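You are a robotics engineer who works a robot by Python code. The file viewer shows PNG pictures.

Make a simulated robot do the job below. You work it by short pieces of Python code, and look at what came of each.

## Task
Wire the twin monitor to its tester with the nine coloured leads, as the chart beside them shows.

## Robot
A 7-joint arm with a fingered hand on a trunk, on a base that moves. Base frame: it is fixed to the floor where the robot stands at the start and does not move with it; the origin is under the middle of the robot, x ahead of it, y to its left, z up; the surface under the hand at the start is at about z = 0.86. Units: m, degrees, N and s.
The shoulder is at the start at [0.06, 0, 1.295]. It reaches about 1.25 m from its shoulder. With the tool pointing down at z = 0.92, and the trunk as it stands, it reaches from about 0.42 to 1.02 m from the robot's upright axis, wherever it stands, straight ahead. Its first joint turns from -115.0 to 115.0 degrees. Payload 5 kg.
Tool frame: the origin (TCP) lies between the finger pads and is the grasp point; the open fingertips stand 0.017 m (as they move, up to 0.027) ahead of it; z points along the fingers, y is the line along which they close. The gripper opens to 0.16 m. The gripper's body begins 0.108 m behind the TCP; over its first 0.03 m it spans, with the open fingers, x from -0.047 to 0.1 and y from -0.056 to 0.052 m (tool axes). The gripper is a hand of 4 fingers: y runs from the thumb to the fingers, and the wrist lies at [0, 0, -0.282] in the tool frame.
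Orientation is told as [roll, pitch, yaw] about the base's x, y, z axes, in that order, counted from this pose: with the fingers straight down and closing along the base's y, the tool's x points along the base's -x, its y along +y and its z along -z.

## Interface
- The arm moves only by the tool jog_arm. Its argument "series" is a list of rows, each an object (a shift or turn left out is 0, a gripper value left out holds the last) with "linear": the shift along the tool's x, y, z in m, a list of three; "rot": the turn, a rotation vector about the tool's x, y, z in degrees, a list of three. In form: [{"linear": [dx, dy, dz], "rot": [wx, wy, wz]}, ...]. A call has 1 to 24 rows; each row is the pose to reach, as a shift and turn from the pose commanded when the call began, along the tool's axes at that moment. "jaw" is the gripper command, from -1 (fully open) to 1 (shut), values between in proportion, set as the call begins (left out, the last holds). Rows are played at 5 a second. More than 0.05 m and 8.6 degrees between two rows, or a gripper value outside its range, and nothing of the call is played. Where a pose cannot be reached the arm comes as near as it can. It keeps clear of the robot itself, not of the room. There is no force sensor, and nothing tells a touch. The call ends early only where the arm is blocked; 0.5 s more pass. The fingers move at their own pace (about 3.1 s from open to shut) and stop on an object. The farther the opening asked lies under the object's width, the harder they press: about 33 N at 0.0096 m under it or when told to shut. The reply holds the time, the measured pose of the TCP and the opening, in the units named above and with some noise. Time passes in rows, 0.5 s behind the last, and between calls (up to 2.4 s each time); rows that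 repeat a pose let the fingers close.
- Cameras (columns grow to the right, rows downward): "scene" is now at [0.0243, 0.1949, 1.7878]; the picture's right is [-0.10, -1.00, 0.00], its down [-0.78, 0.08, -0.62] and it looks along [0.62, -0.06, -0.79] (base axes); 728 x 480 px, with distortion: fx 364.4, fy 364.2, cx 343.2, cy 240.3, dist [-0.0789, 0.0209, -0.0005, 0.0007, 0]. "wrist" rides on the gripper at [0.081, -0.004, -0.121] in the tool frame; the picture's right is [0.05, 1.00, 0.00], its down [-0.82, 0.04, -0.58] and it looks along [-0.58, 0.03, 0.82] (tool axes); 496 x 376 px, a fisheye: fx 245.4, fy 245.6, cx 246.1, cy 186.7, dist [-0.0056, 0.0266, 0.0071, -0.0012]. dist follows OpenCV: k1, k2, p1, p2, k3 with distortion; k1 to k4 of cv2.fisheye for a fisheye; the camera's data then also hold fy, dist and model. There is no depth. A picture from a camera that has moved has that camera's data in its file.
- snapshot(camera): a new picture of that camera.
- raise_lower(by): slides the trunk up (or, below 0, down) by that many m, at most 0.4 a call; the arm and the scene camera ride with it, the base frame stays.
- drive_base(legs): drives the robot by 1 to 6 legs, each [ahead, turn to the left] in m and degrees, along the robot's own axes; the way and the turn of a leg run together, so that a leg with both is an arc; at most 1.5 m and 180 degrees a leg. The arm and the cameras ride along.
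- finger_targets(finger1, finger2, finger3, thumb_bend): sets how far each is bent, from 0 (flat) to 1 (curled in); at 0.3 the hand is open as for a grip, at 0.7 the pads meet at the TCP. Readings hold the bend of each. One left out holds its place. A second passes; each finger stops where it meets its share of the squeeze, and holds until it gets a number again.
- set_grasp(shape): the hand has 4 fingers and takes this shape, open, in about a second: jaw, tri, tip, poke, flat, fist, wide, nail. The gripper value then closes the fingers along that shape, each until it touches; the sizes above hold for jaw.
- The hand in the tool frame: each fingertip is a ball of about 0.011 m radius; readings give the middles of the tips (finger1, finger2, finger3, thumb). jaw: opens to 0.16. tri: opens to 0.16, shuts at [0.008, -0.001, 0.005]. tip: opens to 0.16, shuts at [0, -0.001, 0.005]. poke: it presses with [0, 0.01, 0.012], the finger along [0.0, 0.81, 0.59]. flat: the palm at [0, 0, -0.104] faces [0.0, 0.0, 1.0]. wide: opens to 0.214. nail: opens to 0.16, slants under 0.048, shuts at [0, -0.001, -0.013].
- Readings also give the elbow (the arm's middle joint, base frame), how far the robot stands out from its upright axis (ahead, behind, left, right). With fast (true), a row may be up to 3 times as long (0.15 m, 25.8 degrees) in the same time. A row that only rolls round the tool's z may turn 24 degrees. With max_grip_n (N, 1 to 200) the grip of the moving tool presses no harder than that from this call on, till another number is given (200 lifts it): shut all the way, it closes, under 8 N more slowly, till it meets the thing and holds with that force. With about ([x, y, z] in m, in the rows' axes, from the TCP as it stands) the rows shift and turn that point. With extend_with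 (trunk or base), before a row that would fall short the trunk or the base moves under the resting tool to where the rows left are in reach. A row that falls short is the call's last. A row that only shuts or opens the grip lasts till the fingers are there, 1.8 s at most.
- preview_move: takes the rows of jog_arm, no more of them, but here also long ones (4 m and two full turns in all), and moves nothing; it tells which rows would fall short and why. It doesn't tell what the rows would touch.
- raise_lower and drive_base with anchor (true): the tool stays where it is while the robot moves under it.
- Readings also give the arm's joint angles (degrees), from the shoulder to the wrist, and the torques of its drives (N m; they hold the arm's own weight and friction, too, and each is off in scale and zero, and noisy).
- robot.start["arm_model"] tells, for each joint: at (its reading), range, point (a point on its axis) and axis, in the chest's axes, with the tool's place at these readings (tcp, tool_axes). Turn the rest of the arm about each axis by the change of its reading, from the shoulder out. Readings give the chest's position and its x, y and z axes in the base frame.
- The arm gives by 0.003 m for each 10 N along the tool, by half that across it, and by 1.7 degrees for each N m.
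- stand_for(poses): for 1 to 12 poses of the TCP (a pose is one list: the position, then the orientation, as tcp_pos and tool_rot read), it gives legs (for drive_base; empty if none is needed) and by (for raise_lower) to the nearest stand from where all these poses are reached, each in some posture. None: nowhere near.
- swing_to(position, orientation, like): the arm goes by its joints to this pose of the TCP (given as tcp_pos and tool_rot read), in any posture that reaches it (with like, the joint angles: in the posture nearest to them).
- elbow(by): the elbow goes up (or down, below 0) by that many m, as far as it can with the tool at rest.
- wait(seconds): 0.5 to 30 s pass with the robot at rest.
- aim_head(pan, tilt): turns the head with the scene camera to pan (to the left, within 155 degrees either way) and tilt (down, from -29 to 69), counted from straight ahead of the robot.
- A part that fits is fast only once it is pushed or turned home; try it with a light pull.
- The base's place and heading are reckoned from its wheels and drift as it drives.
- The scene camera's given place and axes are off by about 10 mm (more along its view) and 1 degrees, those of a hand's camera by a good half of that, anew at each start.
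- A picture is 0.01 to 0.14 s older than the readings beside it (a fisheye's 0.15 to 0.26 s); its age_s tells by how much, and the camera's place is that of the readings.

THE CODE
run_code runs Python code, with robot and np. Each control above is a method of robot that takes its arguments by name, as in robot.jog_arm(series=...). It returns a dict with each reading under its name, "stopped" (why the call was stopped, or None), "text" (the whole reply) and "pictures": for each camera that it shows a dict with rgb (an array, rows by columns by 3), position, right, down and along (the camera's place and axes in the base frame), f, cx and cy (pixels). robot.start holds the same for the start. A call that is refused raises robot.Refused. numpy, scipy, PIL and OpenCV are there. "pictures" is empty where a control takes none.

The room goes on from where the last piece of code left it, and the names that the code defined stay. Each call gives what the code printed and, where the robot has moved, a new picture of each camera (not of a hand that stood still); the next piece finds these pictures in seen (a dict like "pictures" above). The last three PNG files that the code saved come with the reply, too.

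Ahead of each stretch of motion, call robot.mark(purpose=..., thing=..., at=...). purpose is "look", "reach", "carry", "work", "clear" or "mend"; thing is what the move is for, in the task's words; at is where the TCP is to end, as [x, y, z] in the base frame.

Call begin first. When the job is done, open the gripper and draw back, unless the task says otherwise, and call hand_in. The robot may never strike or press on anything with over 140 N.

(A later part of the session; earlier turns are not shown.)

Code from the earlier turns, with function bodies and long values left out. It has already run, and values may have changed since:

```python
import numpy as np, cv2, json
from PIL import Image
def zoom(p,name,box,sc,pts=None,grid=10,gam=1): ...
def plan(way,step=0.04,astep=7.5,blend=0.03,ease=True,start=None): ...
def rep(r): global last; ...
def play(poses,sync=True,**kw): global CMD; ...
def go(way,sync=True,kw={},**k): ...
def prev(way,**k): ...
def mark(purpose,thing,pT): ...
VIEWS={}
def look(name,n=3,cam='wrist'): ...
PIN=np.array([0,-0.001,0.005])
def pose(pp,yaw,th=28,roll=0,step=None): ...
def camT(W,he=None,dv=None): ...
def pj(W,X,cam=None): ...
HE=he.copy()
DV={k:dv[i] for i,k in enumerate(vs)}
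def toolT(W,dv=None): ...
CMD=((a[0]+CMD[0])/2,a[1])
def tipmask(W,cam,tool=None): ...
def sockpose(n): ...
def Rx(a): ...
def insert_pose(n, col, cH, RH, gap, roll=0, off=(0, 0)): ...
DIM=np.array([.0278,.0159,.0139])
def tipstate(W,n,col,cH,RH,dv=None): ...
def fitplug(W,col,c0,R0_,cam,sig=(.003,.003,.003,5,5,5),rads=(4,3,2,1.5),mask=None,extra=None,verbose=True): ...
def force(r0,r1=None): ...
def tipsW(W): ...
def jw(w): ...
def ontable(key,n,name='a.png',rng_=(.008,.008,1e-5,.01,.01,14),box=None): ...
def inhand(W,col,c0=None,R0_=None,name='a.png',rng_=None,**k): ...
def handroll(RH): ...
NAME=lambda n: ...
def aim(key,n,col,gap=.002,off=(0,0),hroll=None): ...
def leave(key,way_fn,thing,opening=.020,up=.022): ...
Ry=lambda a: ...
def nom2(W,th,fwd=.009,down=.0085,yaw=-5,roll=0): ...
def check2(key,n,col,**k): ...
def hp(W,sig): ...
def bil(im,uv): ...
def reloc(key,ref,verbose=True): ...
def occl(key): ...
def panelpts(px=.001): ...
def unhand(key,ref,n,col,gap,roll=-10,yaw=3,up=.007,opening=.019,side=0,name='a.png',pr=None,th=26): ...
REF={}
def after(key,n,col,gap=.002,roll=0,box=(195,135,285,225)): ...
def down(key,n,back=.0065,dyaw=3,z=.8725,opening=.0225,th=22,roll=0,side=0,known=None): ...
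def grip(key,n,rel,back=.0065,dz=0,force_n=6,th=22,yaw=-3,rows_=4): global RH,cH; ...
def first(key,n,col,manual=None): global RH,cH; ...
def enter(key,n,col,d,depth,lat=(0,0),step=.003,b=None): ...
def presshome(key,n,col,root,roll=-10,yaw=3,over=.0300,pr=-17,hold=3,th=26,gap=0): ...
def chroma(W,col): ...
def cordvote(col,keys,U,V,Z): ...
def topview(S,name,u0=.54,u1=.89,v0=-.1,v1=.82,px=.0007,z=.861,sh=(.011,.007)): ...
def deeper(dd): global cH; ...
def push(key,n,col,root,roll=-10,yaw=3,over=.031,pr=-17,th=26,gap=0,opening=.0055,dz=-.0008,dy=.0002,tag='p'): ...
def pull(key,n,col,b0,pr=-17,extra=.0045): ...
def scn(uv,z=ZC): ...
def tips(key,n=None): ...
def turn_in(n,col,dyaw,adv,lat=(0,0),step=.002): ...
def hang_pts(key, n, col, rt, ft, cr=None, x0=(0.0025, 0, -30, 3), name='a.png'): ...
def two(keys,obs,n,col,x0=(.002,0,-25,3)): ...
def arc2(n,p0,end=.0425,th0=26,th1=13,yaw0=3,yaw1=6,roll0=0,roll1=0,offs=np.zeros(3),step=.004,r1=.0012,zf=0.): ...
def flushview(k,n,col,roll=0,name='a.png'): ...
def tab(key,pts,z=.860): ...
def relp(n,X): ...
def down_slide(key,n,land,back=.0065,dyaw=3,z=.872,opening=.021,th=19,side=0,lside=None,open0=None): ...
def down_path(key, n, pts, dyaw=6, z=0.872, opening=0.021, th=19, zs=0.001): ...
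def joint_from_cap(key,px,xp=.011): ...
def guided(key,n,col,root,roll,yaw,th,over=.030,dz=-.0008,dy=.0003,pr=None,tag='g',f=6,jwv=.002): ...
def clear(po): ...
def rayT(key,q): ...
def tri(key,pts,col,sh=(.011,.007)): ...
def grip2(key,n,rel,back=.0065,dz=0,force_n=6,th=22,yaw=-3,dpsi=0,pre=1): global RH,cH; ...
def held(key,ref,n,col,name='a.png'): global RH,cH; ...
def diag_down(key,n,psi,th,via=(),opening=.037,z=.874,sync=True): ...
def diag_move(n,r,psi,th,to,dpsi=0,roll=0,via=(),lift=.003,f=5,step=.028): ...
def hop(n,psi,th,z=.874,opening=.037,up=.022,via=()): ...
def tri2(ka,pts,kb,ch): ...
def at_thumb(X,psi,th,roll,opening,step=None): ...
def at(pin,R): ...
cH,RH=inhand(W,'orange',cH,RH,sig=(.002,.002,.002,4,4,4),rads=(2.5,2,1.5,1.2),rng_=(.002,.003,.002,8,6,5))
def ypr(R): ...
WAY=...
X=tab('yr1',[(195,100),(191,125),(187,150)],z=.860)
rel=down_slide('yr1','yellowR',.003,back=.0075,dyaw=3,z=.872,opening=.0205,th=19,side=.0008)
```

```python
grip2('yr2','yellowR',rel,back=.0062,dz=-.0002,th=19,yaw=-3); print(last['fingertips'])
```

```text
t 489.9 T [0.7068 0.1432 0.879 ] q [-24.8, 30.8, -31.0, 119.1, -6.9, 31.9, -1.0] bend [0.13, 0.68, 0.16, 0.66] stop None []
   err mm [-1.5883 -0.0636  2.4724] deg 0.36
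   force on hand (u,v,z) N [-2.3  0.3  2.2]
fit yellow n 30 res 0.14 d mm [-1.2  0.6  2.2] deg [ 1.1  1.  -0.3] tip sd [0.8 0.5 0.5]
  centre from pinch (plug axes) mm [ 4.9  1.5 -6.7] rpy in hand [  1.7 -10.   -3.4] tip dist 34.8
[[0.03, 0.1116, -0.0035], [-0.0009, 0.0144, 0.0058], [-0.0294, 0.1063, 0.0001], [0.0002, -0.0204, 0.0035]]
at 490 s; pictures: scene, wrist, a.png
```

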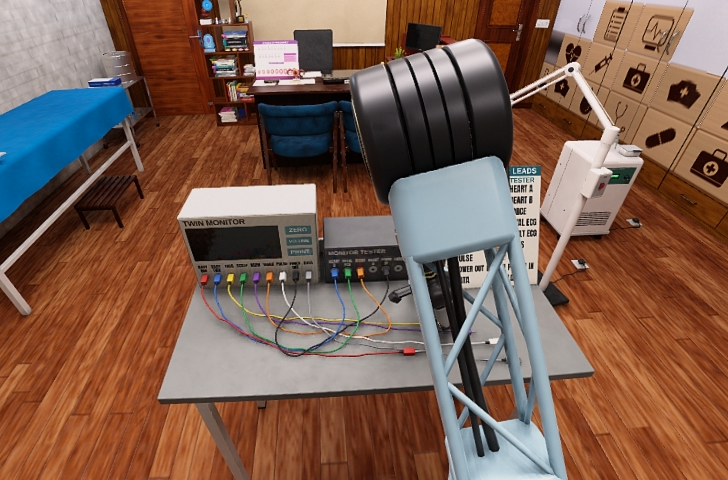

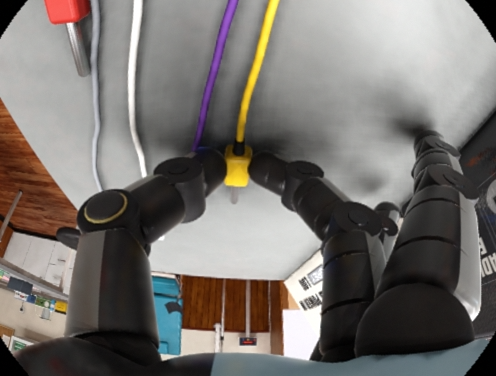

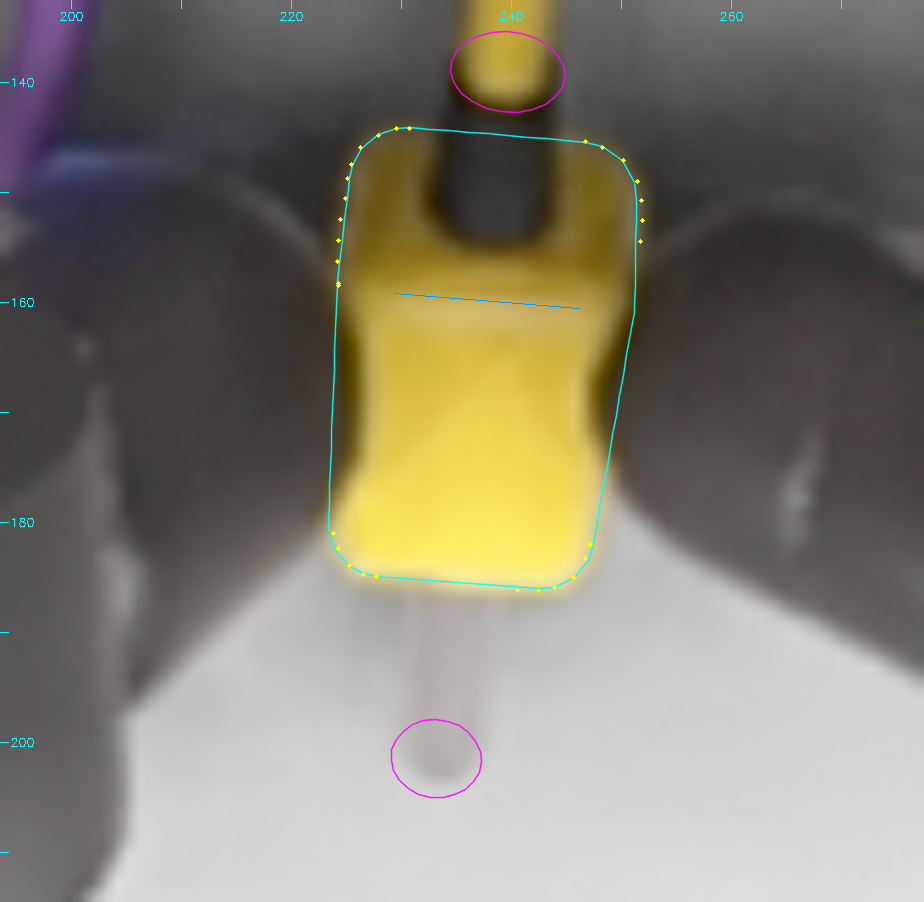

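```python
print([k for k in VIEWS if k.startswith('y')])
cY,RY=cH.copy(),RH.copy()
for k in['y5','y6','y7','y8']:
    if k in VIEWS and k in DV:
        W=VIEWS[k]; c_,R_=inhand(W,'yellow',*nom2(W,19,fwd=.006,yaw=-3),sig=(.002,.002,.002,3,3,4),rads=(2.5,2,1.5,1.2),name=None,rng_=(.002,.002,.002,8,5,4)); tipstate(W,'M2','yellow',c_,R_,DV[k])
TH=19; n,col='T5','yellow'
tgt=insert_pose(n,col,cH,RH,.007,roll=0+handroll(RH),off=(0,.0012)); print(tgt[0]+tgt[1]@PIN,ypr(tgt[1]))
way=[(CMD[0]+[0,0,.010],CMD[1],.005),pose([.712,.152,.905],-82,19,2,step=.015),pose([.735,.19,.935],-42,19,6),pose([.775,.218,.932],-8,19,4),(tgt[0]+[-.012,0,.003],tgt[1],.02),(tgt[0],tgt[1],.008)]
clear(plan(way)); prev(way)
```

```text
['y1', 'y2', 'y3', 'y4', 'y5', 'y6', 'y7', 'y8', 'y8u', 'y8ug', 'y8ugq', 'y9', 'yellowRdd', 'yellowRdm', 'yr1', 'yr1d', 'yr2']
fit yellow n 36 res 0.18 d mm [0.9 0.2 0. ] deg [ 2.3 -5.   3.4] tip sd [0.8 0.4 0.8]
  centre from pinch (plug axes) mm [ 8.9  0.5 -6.8] rpy in hand [  2.5 -19.9   0.4] tip dist 36.1
tip - socket (in,left,up) mm [-8.3  0.5 -0.8] roll,pitch,yaw [3.1 1.3 1.8] body gap 38.3
fit yellow n 36 res 0.11 d mm [0.7 0.2 0.3] deg [ 2.1 -4.9  2.3] tip sd [0.7 0.5 0.8]
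  centre from pinch (plug axes) mm [ 8.7  0.7 -6.6] rpy in hand [  1.3 -19.9  -0.3] tip dist 36.1
tip - socket (in,left,up) mm [-0.9 -1.1 -0.4] roll,pitch,yaw [1.8 1.9 1. ] body gap 30.9
fit yellow n 36 res 0.13 d mm [-0.3  0.2  1. ] deg [ 1.2 -5.6  2.2] tip sd [0.8 0.3 0.8]
  centre from pinch (plug axes) mm [ 8.   0.5 -5.6] rpy in hand [  2.7 -19.    0. ] tip dist 36.1
tip - socket (in,left,up) mm [2.9 0.7 0.4] roll,pitch,yaw [3.3 2.7 1.3] body gap 27.1
fit yellow n 36 res 0.08 d mm [-1.7  0.3  2.1] deg [-0.4 -4.6  0.9] tip sd [0.8 0.3 0.7]
  centre from pinch (plug axes) mm [ 6.6  0.5 -4.1] rpy in hand [  3.7 -18.3  -0.6] tip dist 36.1
tip - socket (in,left,up) mm [8.9 0.2 0.9] roll,pitch,yaw [4.  3.3 0.8] body gap 21.1
[0.814  0.2251 0.9184] [ 2.8 20.   0.6]
panel clearance mm [24 24 24 22 19 16 15 17 19 24 27 29 33 38 42 42 37 31 29] 
lowest [0.861 0.865 0.873 0.884 0.894 0.9   0.905 0.91  0.915 0.92  0.921 0.921 0.92  0.92  0.918 0.914 0.909 0.907 0.907]
19 rows
every row is in reach
fingertips at the last pose, as now bent (base frame): [[0.845, -0.031, 0.918], [0.838, -0.132, 0.919], [0.897, -0.058, 0.935], [0.824, -0.164, 0.92]]
at 490 s; pictures: scene, wrist
```

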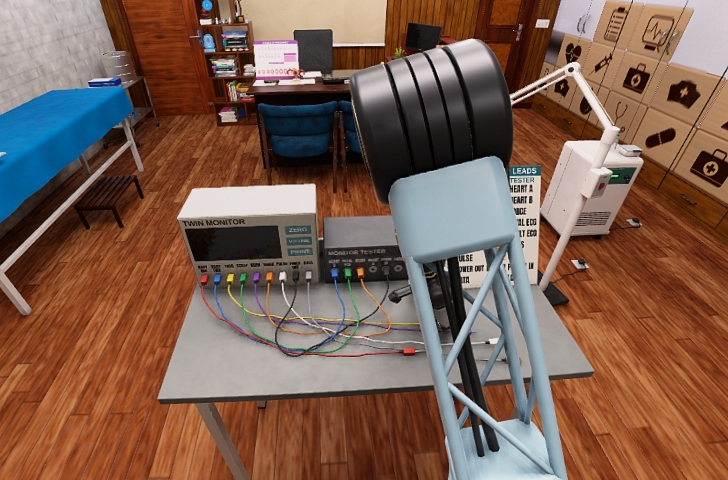

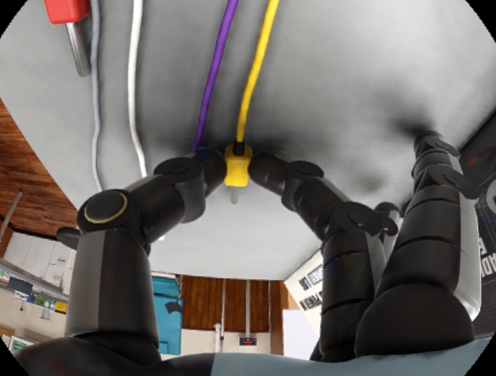

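```python
b=last; mark('carry','yellow lead, tester plug',way[-1][0]); go(way,sync=False); force(b)
d,e=first('yr3',n,col); tips('yr3',n)
```

```text
t 494.4 T [0.8117 0.2268 0.9239] q [13.3, 25.2, 13.2, 116.0, -9.6, 19.4, -86.6] bend [0.16, 0.68, 0.16, 0.67] stop None []
   err mm [-0.5426  0.9297  0.7807] deg 0.27
   force on hand (u,v,z) N [ 1.9 -1.3 -7. ]
locate ['T5'] dv [-0.2 -0.3 -0.4 -0.6  1.8 -0.9] res px 0.04
fit yellow n 29 res 0.11 d mm [ 1.2 -0.3 -1. ] deg [0.5 0.3 0.3] tip sd [0.7 0.5 0.6]
  centre from pinch (plug axes) mm [ 5.9  1.4 -6.5] rpy in hand [  3.2 -12.6  -3. ] tip dist 33.8
tip - socket (in,left,up) mm [-6.6  1.   1.2] roll,pitch,yaw [ 3.2 -2.6  0.6] body gap 36.6
   tool-CMD [-0.9 -0.1 -0.8]
tips T [[0.776, 0.3328, 0.9166], [0.8133, 0.2404, 0.9149], [0.8338, 0.3347, 0.9366], [0.8136, 0.2065, 0.9179]] hand ypr [  0.9 -50.    2.3]
ball surface to panel mm [84.1 46.  26.3 45.3]
at 494 s; pictures: scene, wrist, a.png
```

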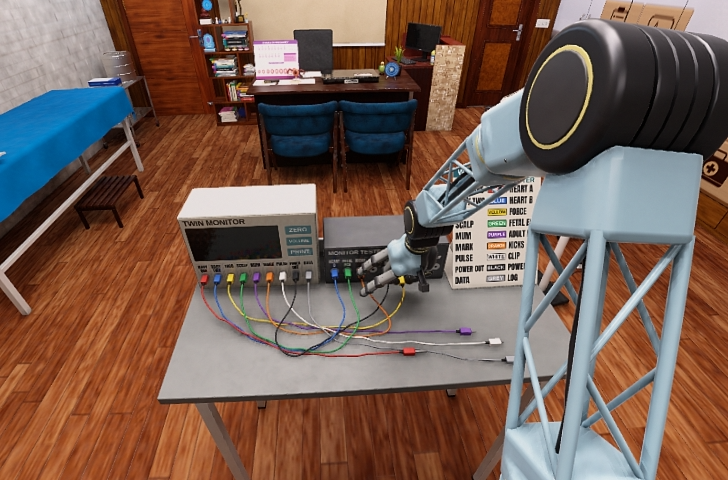

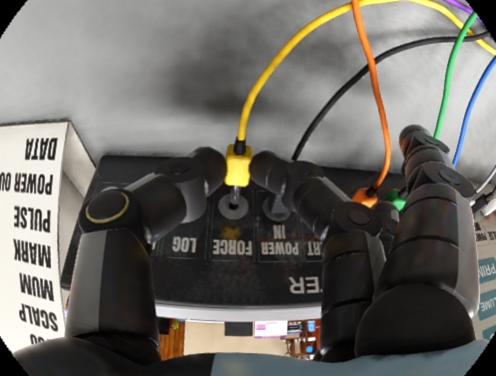

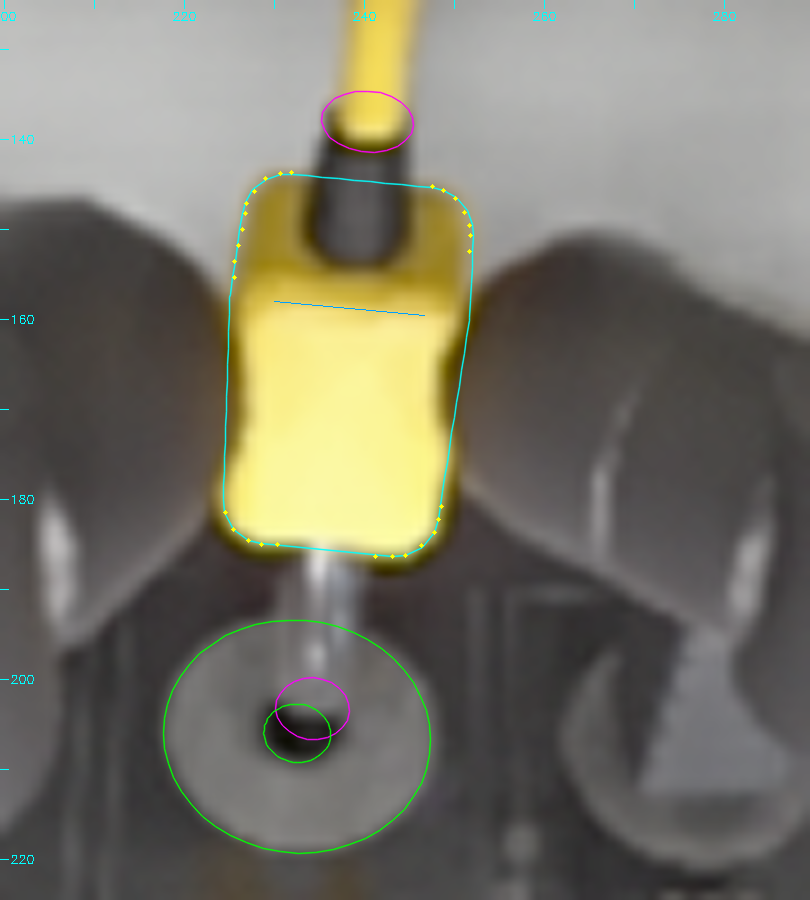

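```python
aim('yr3',n,col,gap=.0015,off=(0,.0007)); d,e=held('yr4','yr3',n,col); tips('yr4',n)
```

```text
t 495.3 T [0.817  0.2254 0.9254] q [11.3, 26.1, 11.2, 113.2, -8.1, 23.7, -87.0] bend [0.15, 0.68, 0.14, 0.67] stop None []
   err mm [-0.0011  0.0593  1.2343] deg 0.31
   force on hand (u,v,z) N [-1.  -1.5  0.6]
reloc yr4 on yr3 n 2500 corr 0.83 dv [-0.4  1.   0.3 -0.2 -2.8  3.2]
fit yellow n 29 res 0.14 d mm [ 0.3  0.1 -0.3] deg [ 0.2 -0.5  0.1] tip sd [0.5 0.4 0.6]
  centre from pinch (plug axes) mm [ 6.2  1.4 -6.9] rpy in hand [  3.3 -13.1  -2.9] tip dist 33.8
tip - socket (in,left,up) mm [-0.9  1.2  1.7] roll,pitch,yaw [ 3.1 -0.8  0.2] body gap 30.9
   tool-CMD [0.2 1.  0.7]
   hole px 232.9 202.3 tip px [234.4 203.6]
tips T [[0.782, 0.3336, 0.9207], [0.8189, 0.2409, 0.9172], [0.8397, 0.3374, 0.9377], [0.8191, 0.207, 0.9204]] hand ypr [  0.6 -47.7   2.1]
ball surface to panel mm [78.1 40.3 20.4 39.9]
at 495 s; pictures: scene, wrist, a.png
```

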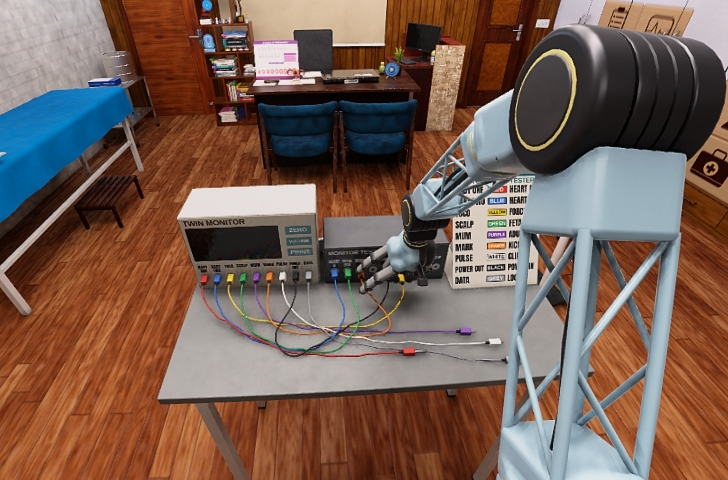

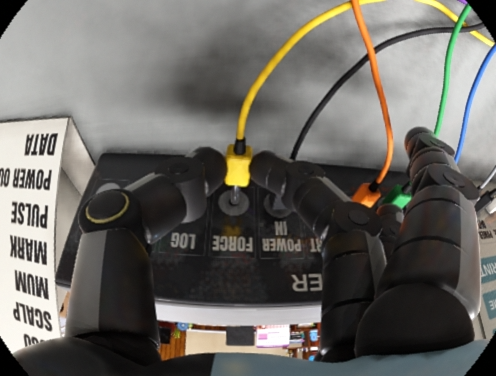

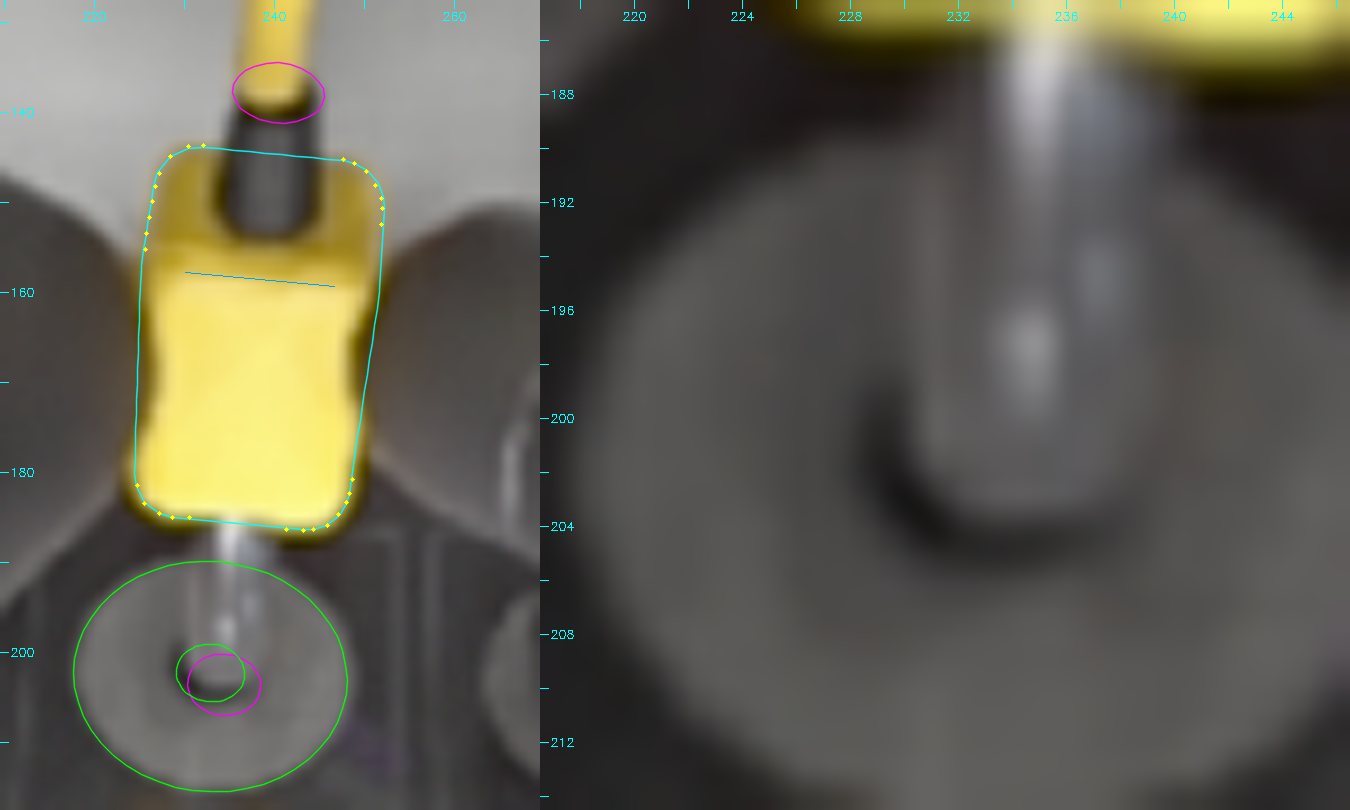

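```python
b0,d,e=enter('yr5',n,col,d,.006,lat=(-.0013,-.0005)); tips('yr5',n)
```

```text
t 496.2 T [0.8239 0.2251 0.9262] q [11.4, 26.7, 11.3, 112.1, -8.1, 24.3, -87.1] bend [0.15, 0.68, 0.14, 0.67] stop None []
   err mm [0.0901 1.2042 2.5343] deg 0.31
   force on hand (u,v,z) N [ 1.8  1.8 -1.1]
reloc yr5 on yr3 n 2500 corr 0.81 dv [-1.7 -0.2 -1.4 -2.   5.2  2.6]
fit yellow n 30 res 0.13 d mm [0.3 0.1 0.2] deg [-0.5 -1.6  0.6] tip sd [0.5 0.4 0.6]
  centre from pinch (plug axes) mm [ 6.4  1.5 -6.9] rpy in hand [  2.7 -14.7  -2.4] tip dist 33.8
tip - socket (in,left,up) mm [4.4 0.3 0.9] roll,pitch,yaw [ 2.5 -2.   0.7] body gap 25.6
   tool-CMD [-1.6  0.9 -0.6]
   hole px 235.0 201.2 tip px [235.  205.3]
tips T [[0.7871, 0.3322, 0.919], [0.8239, 0.2394, 0.9154], [0.8449, 0.336, 0.9355], [0.8241, 0.2055, 0.9186]] hand ypr [  0.5 -47.2   2.1]
ball surface to panel mm [73.  35.3 15.3 34.8]
at 496 s; pictures: scene, wrist, a.png
```

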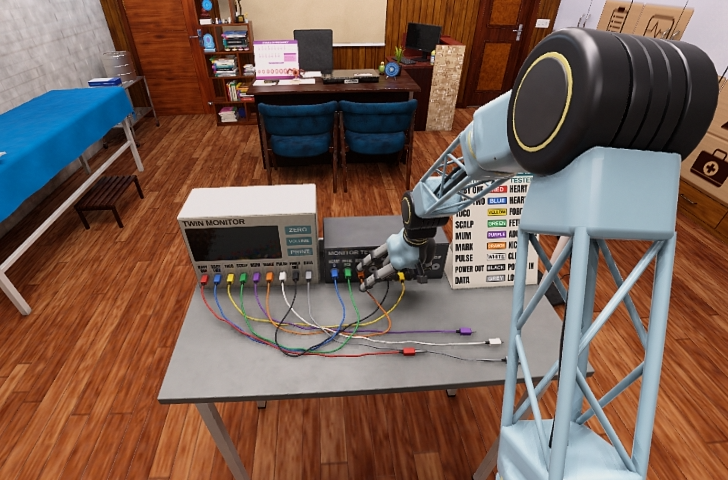

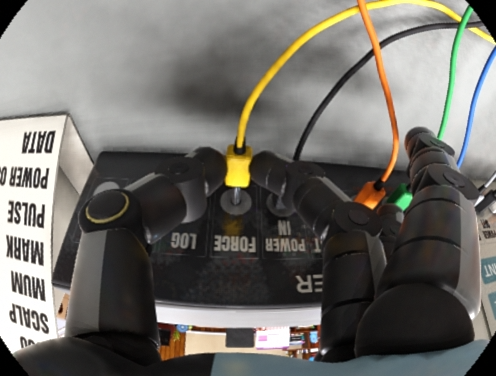

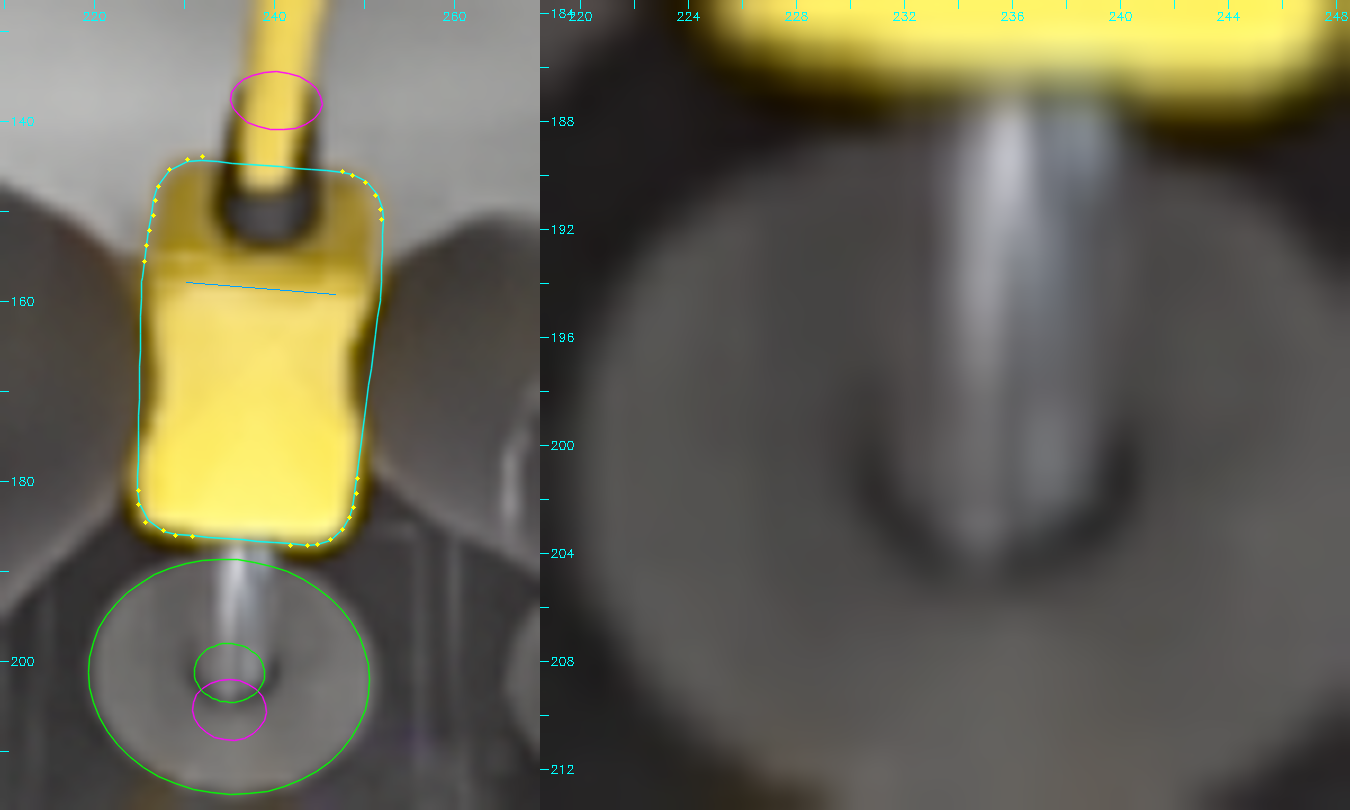

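```python
_,d,e=enter('yr6',n,col,d,.0135,lat=(-.0002,.0004),b=b0); tips('yr6',n)
```

```text
t 497.5 T [0.831  0.2247 0.9259] q [11.3, 27.4, 11.3, 110.9, -8.2, 24.9, -87.1] bend [0.16, 0.68, 0.17, 0.67] stop None []
   err mm [-1.9485  0.9994  1.8343] deg 0.28
   force on hand (u,v,z) N [-2.6  0.7 -1.5]
reloc yr6 on yr3 n 2500 corr 0.78 dv [-1.8 -0.5 -0.8 -2.3  3.9  2. ]
fit yellow n 28 res 0.12 d mm [-0.9  0.3 -0. ] deg [0.9 1.7 0.6] tip sd [0.5 0.5 0.6]
  centre from pinch (plug axes) mm [ 6.   0.5 -8.4] rpy in hand [  3.4 -13.1  -1.6] tip dist 33.4
tip - socket (in,left,up) mm [12.1  0.4  0.8] roll,pitch,yaw [ 3.4 -0.4  1.3] body gap 17.9
   tool-CMD [-2.2  0.5  0. ]
   hole px 236.6 193.6 tip px [236.1 203.4]
tips T [[0.7965, 0.331, 0.9177], [0.8317, 0.2395, 0.9189], [0.8535, 0.332, 0.9352], [0.8328, 0.2061, 0.9205]] hand ypr [  0.5 -47.3   2. ]
ball surface to panel mm [63.6 27.5  6.6 26.2]
at 497 s; pictures: scene, wrist, a.png
```

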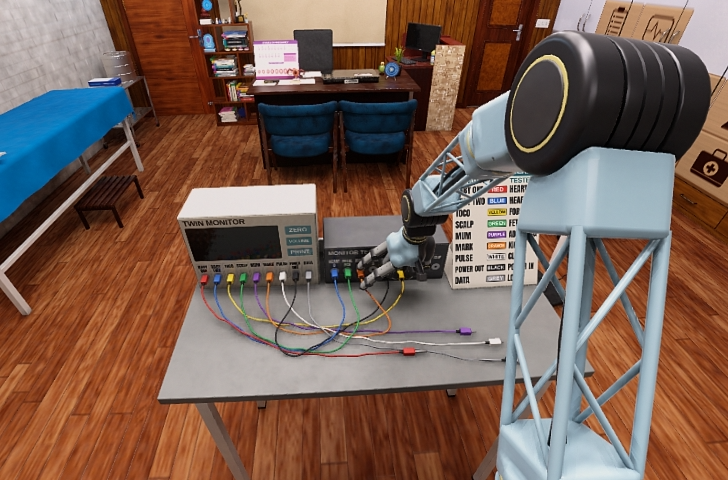

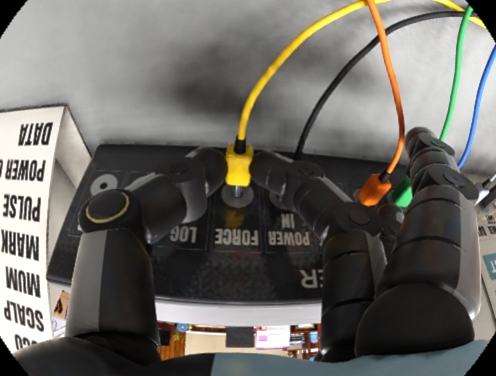

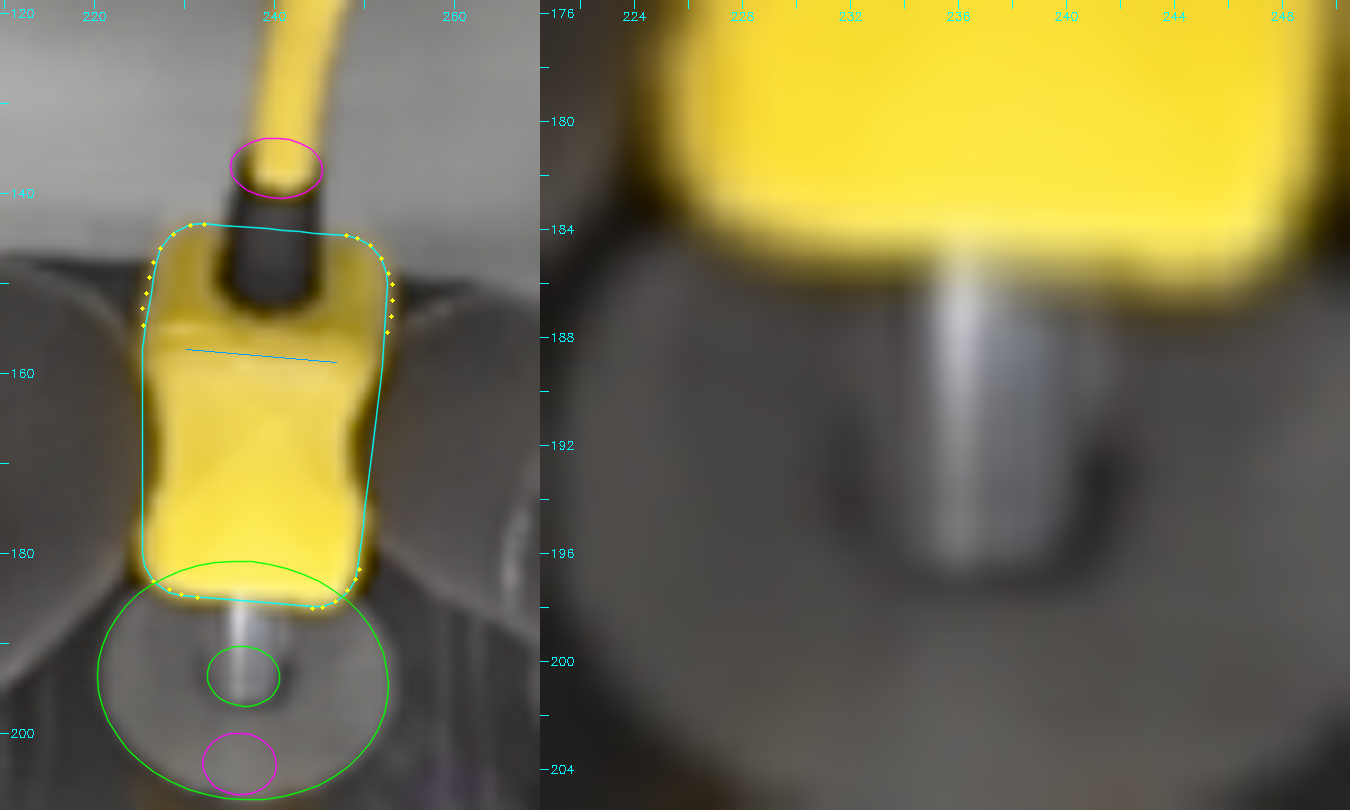

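```python
r_=unhand('yr6','yr3',n,col,.0185,roll=6,yaw=3,up=.0005,pr=3,th=19,opening=.0185,side=-.0008); force(b0)
```

```text
t 499.4 T [0.8095 0.2235 0.9174] q [21.0, 26.9, 19.5, 115.3, -2.1, 20.8, -94.7] bend [0.02, 0.65, 0.05, 0.66] stop None []
   err mm [0.0942 0.3166 1.1486] deg 0.25
reloc yr6u on yr3 n 2500 corr 0.84 dv [-0.3  0.2 -0.2 -2.   0.3  2.3]
pinch-socket [-58.6  -1.    0.2] tool-CMD [ 0.4  0.5 -0.3]
  hang: pin in 10.4 mm, roll 3.0 pitch -0.4 yaw 0.2 off [-0.   1.1] cord root - socket [-56.4   0.3   0.7] n 52
   force on hand (u,v,z) N [ 1.6 -0.6 -1.8]
at 499 s; pictures: scene, wrist, a.png
```

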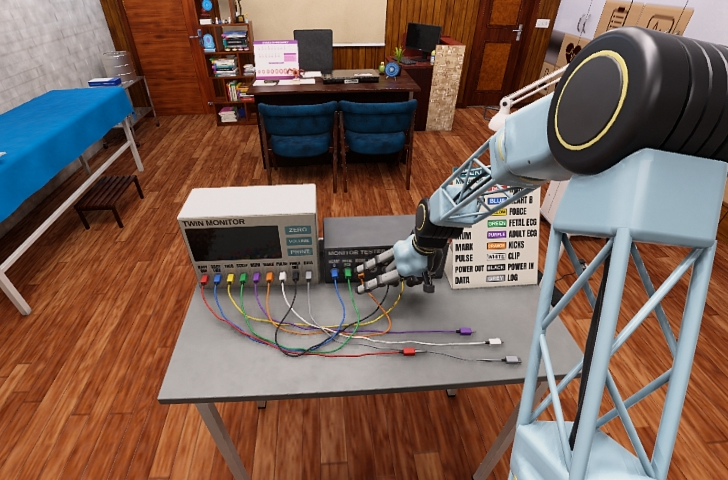

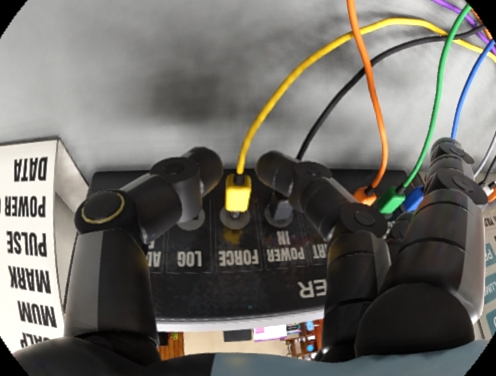

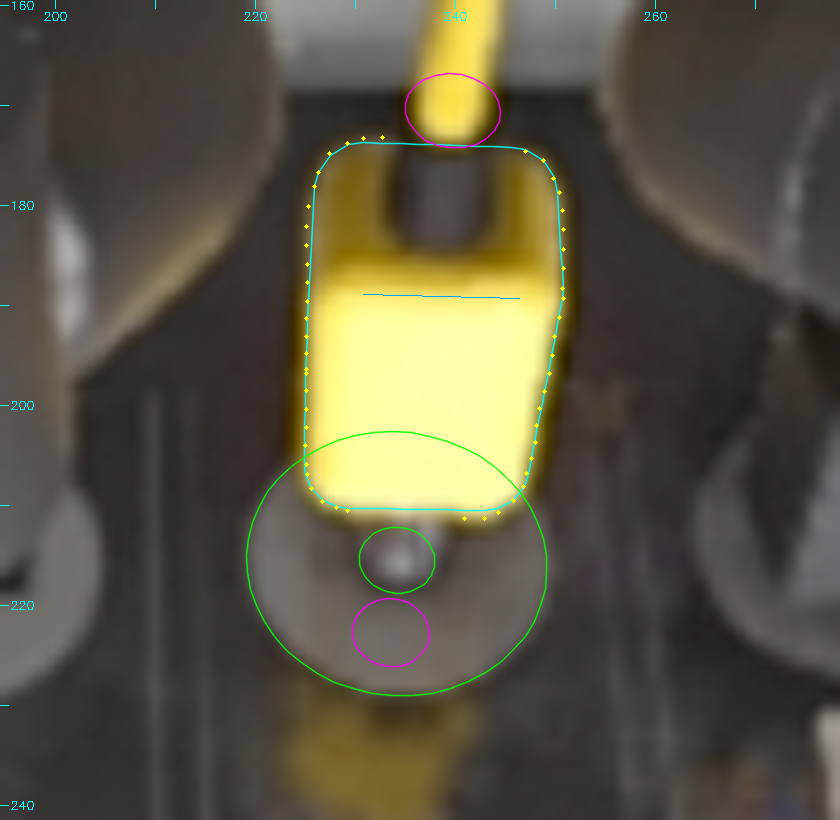

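```python
s,_=sockpose(n); root=s+[-.0555,.0003,-.0006]
b0=guided('yr6u',n,col,root,9,3,19,over=.030,dz=-.0006,pr=3); flushview('yr6ug',n,col,roll=3,name='b.png'); tips('yr6ug',n)
```

```text
t 502.2 T [0.8302 0.2247 0.9181] q [24.4, 30.0, 23.0, 111.2, 0.1, 23.6, -97.1] bend [0.27, 0.7, 0.25, 0.7] stop None []
   err mm [-8.2313  0.3901  2.7109] deg 0.38
   force on hand (u,v,z) N [-26.3  -2.9   7.3]
   tool-CMD [-7.7  0.7  0.4] pinch-socket [-37.8   0.6   0. ] tips 26.0
   yr6ug front face (in,left,up) [-0.5  1.  -0.2] rpy [6.8 0.4 0.2]
tips T [[0.7985, 0.3184, 0.9178], [0.8324, 0.2371, 0.9113], [0.8556, 0.3216, 0.9371], [0.832, 0.211, 0.9095]] hand ypr [ 13.3 -47.5  -7. ]
ball surface to panel mm [61.5 26.8  4.4 27. ]
at 502 s; pictures: scene, wrist, a.png, b.png
```

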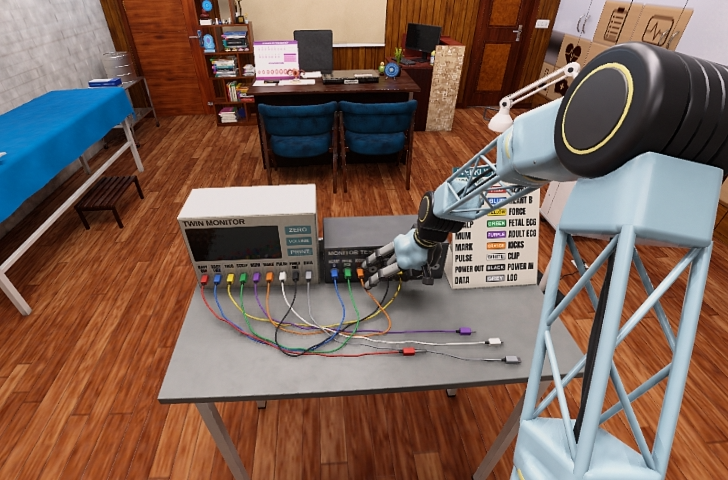

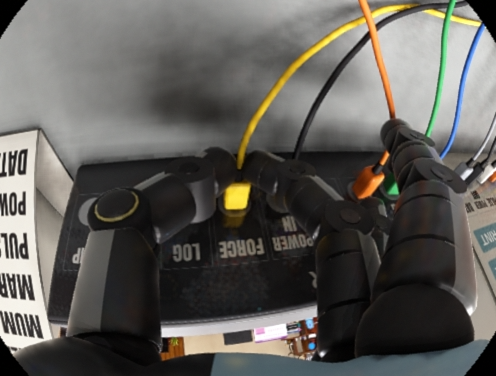

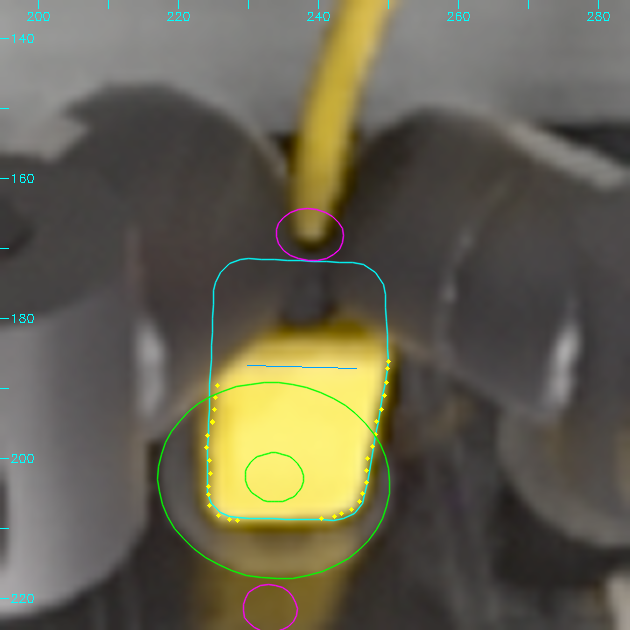

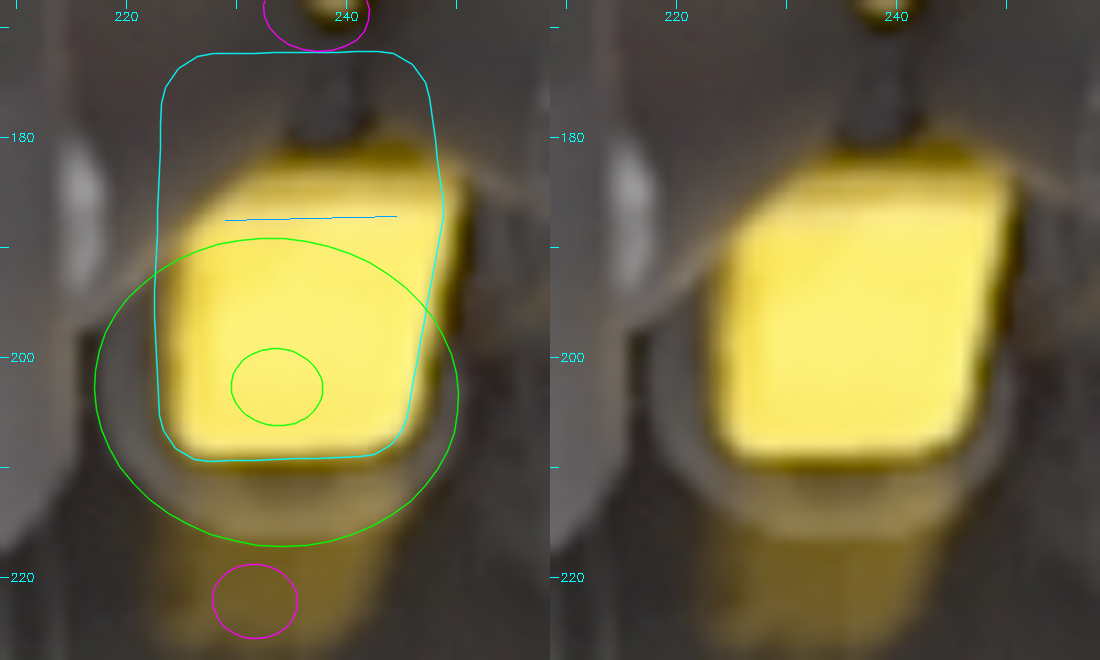

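```python
print(REF)
dv0=DV['yr6ug'].copy()
def ffit(key,n,col,roll,ref):
    dv=reloc(key,ref); W=VIEWS[key]; a=toolT(W,dv); cam=camT(W,HE,dv); s,Rs_=sockpose(n)
    c,R,ed=fitplug(W,col,s-Rs_[:,0]*DIM[0]/2,Rs_@Rx(roll),cam,sig=(.003,.0008,.0003,5,1,3),mask=tipmask(W,None),rads=(3.5,2.5,1.5),verbose=False)
    print('   ',key,ref,'face',(Rs_.T@(c+R[:,0]*DIM[0]/2-s)*1000).round(1),'pinch',((a[0]+a[1]@PIN-s)*1000).round(1))
for ref in['o9',REF['T4'],REF['T1'],'yr3']: ffit('yr6ug',n,col,6,ref)
ims=[]
for k,nn in[('yr6ug','T5'),('y8ug','M2'),('o13ug','T2'),('gr8g','T1')]:
    u,v=pj(VIEWS[k],sockpose(nn)[0],camT(VIEWS[k],HE,DV[k]))[0].round().astype(int); ims.append(zoom(VIEWS[k],None,(u-22,v-25,u+22,v+25),8,gam=.6))
Image.fromarray(np.hstack(ims)).save('a.png')
```

```text
{'M4': 'p20', 'M1': 'b3', 'M3': 'g3', 'T4': 'k3', 'T0': 'br3', 'T1': 'gr3', 'M2': 'y5', 'M0': 'r3', 'T2': 'o9', 'T5': 'yr3'}
reloc yr6ug on o9 n 1688 corr 0.59 dv [-0.8  0.5 -0.3  2.2  2.2  0.5]
    yr6ug o9 face [ 0.5  1.5 -0. ] pinch [-37.9   1.    0.9]
reloc yr6ug on k3 n 2500 corr 0.66 dv [-0.8  0.4 -0.7 -2.8  2.1  1.6]
    yr6ug k3 face [-0.1  1.  -0.1] pinch [-37.9   0.5   0.4]
reloc yr6ug on gr3 n 2500 corr 0.66 dv [-0.7  0.5 -0.5 -0.9  3.1  1.1]
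    yr6ug gr3 face [-0.1  1.2 -0.1] pinch [-37.9   0.7   0.5]
reloc yr6ug on yr3 n 2500 corr 0.76 dv [-0.6  0.5 -1.1 -3.4  2.5  2.3]
    yr6ug yr3 face [-0.6  1.1 -0.1] pinch [-37.8   0.6   0. ]
at 502 s; pictures: a.png
```

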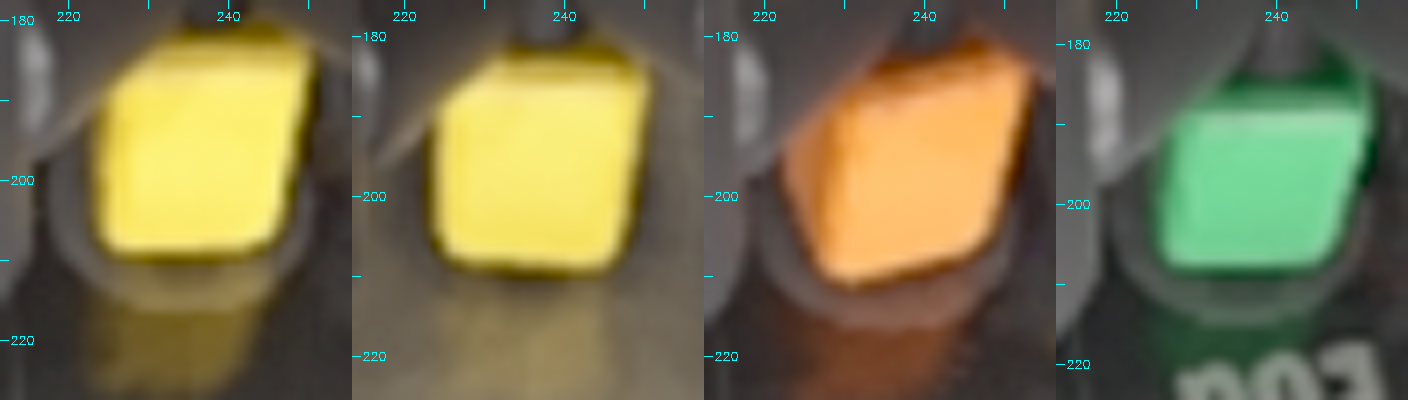

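```python
s,Rs_=sockpose(n); p0=CMD[0].copy(); R_=CMD[1]; l=np.array([0,-.0007,0])
po=[(p0+[-.004,0,0]+l*.5,R_),(p0+[-.0075,0,0]+l,R_),(p0+[-.004,0,0]+l,R_),(p0+[-.001,0,0]+l,R_),(p0+[.0015,0,0]+l,R_)]
mark('work','yellow lead, tester plug',po[-1][0]); play(po,sync=False,jaw=jw(.0052),max_grip_n=6); force(b0)
im=after('yr7',n,col,gap=0,roll=6); Image.fromarray(im).save('a.png'); flushview('yr7',n,col,roll=6,name='b.png'); tips('yr7',n)
```

```text
t 503.7 T [0.8353 0.2223 0.9181] q [24.5, 30.3, 23.1, 110.7, -0.1, 23.6, -97.3] bend [0.02, 0.69, 0.04, 0.68] stop None []
   err mm [-4.6781 -1.3745  2.7109] deg 0.27
   force on hand (u,v,z) N [-17.3  -1.6   3.6]
   tool-CMD [-4.6 -0.3  0.2] pinch-socket [-33.1  -1.   -0.2] tips 30.1
   yr7 front face (in,left,up) [-0.6  0.7  0.2] rpy [ 1.8 -0.3  0.1]
tips T [[0.7964, 0.3432, 0.9378], [0.8367, 0.2382, 0.9119], [0.8536, 0.3416, 0.956], [0.8375, 0.2081, 0.9094]] hand ypr [ 13.4 -47.8  -6.9]
ball surface to panel mm [63.8 22.5  6.6 21.5]
at 504 s; pictures: scene, wrist, a.png, b.png
```

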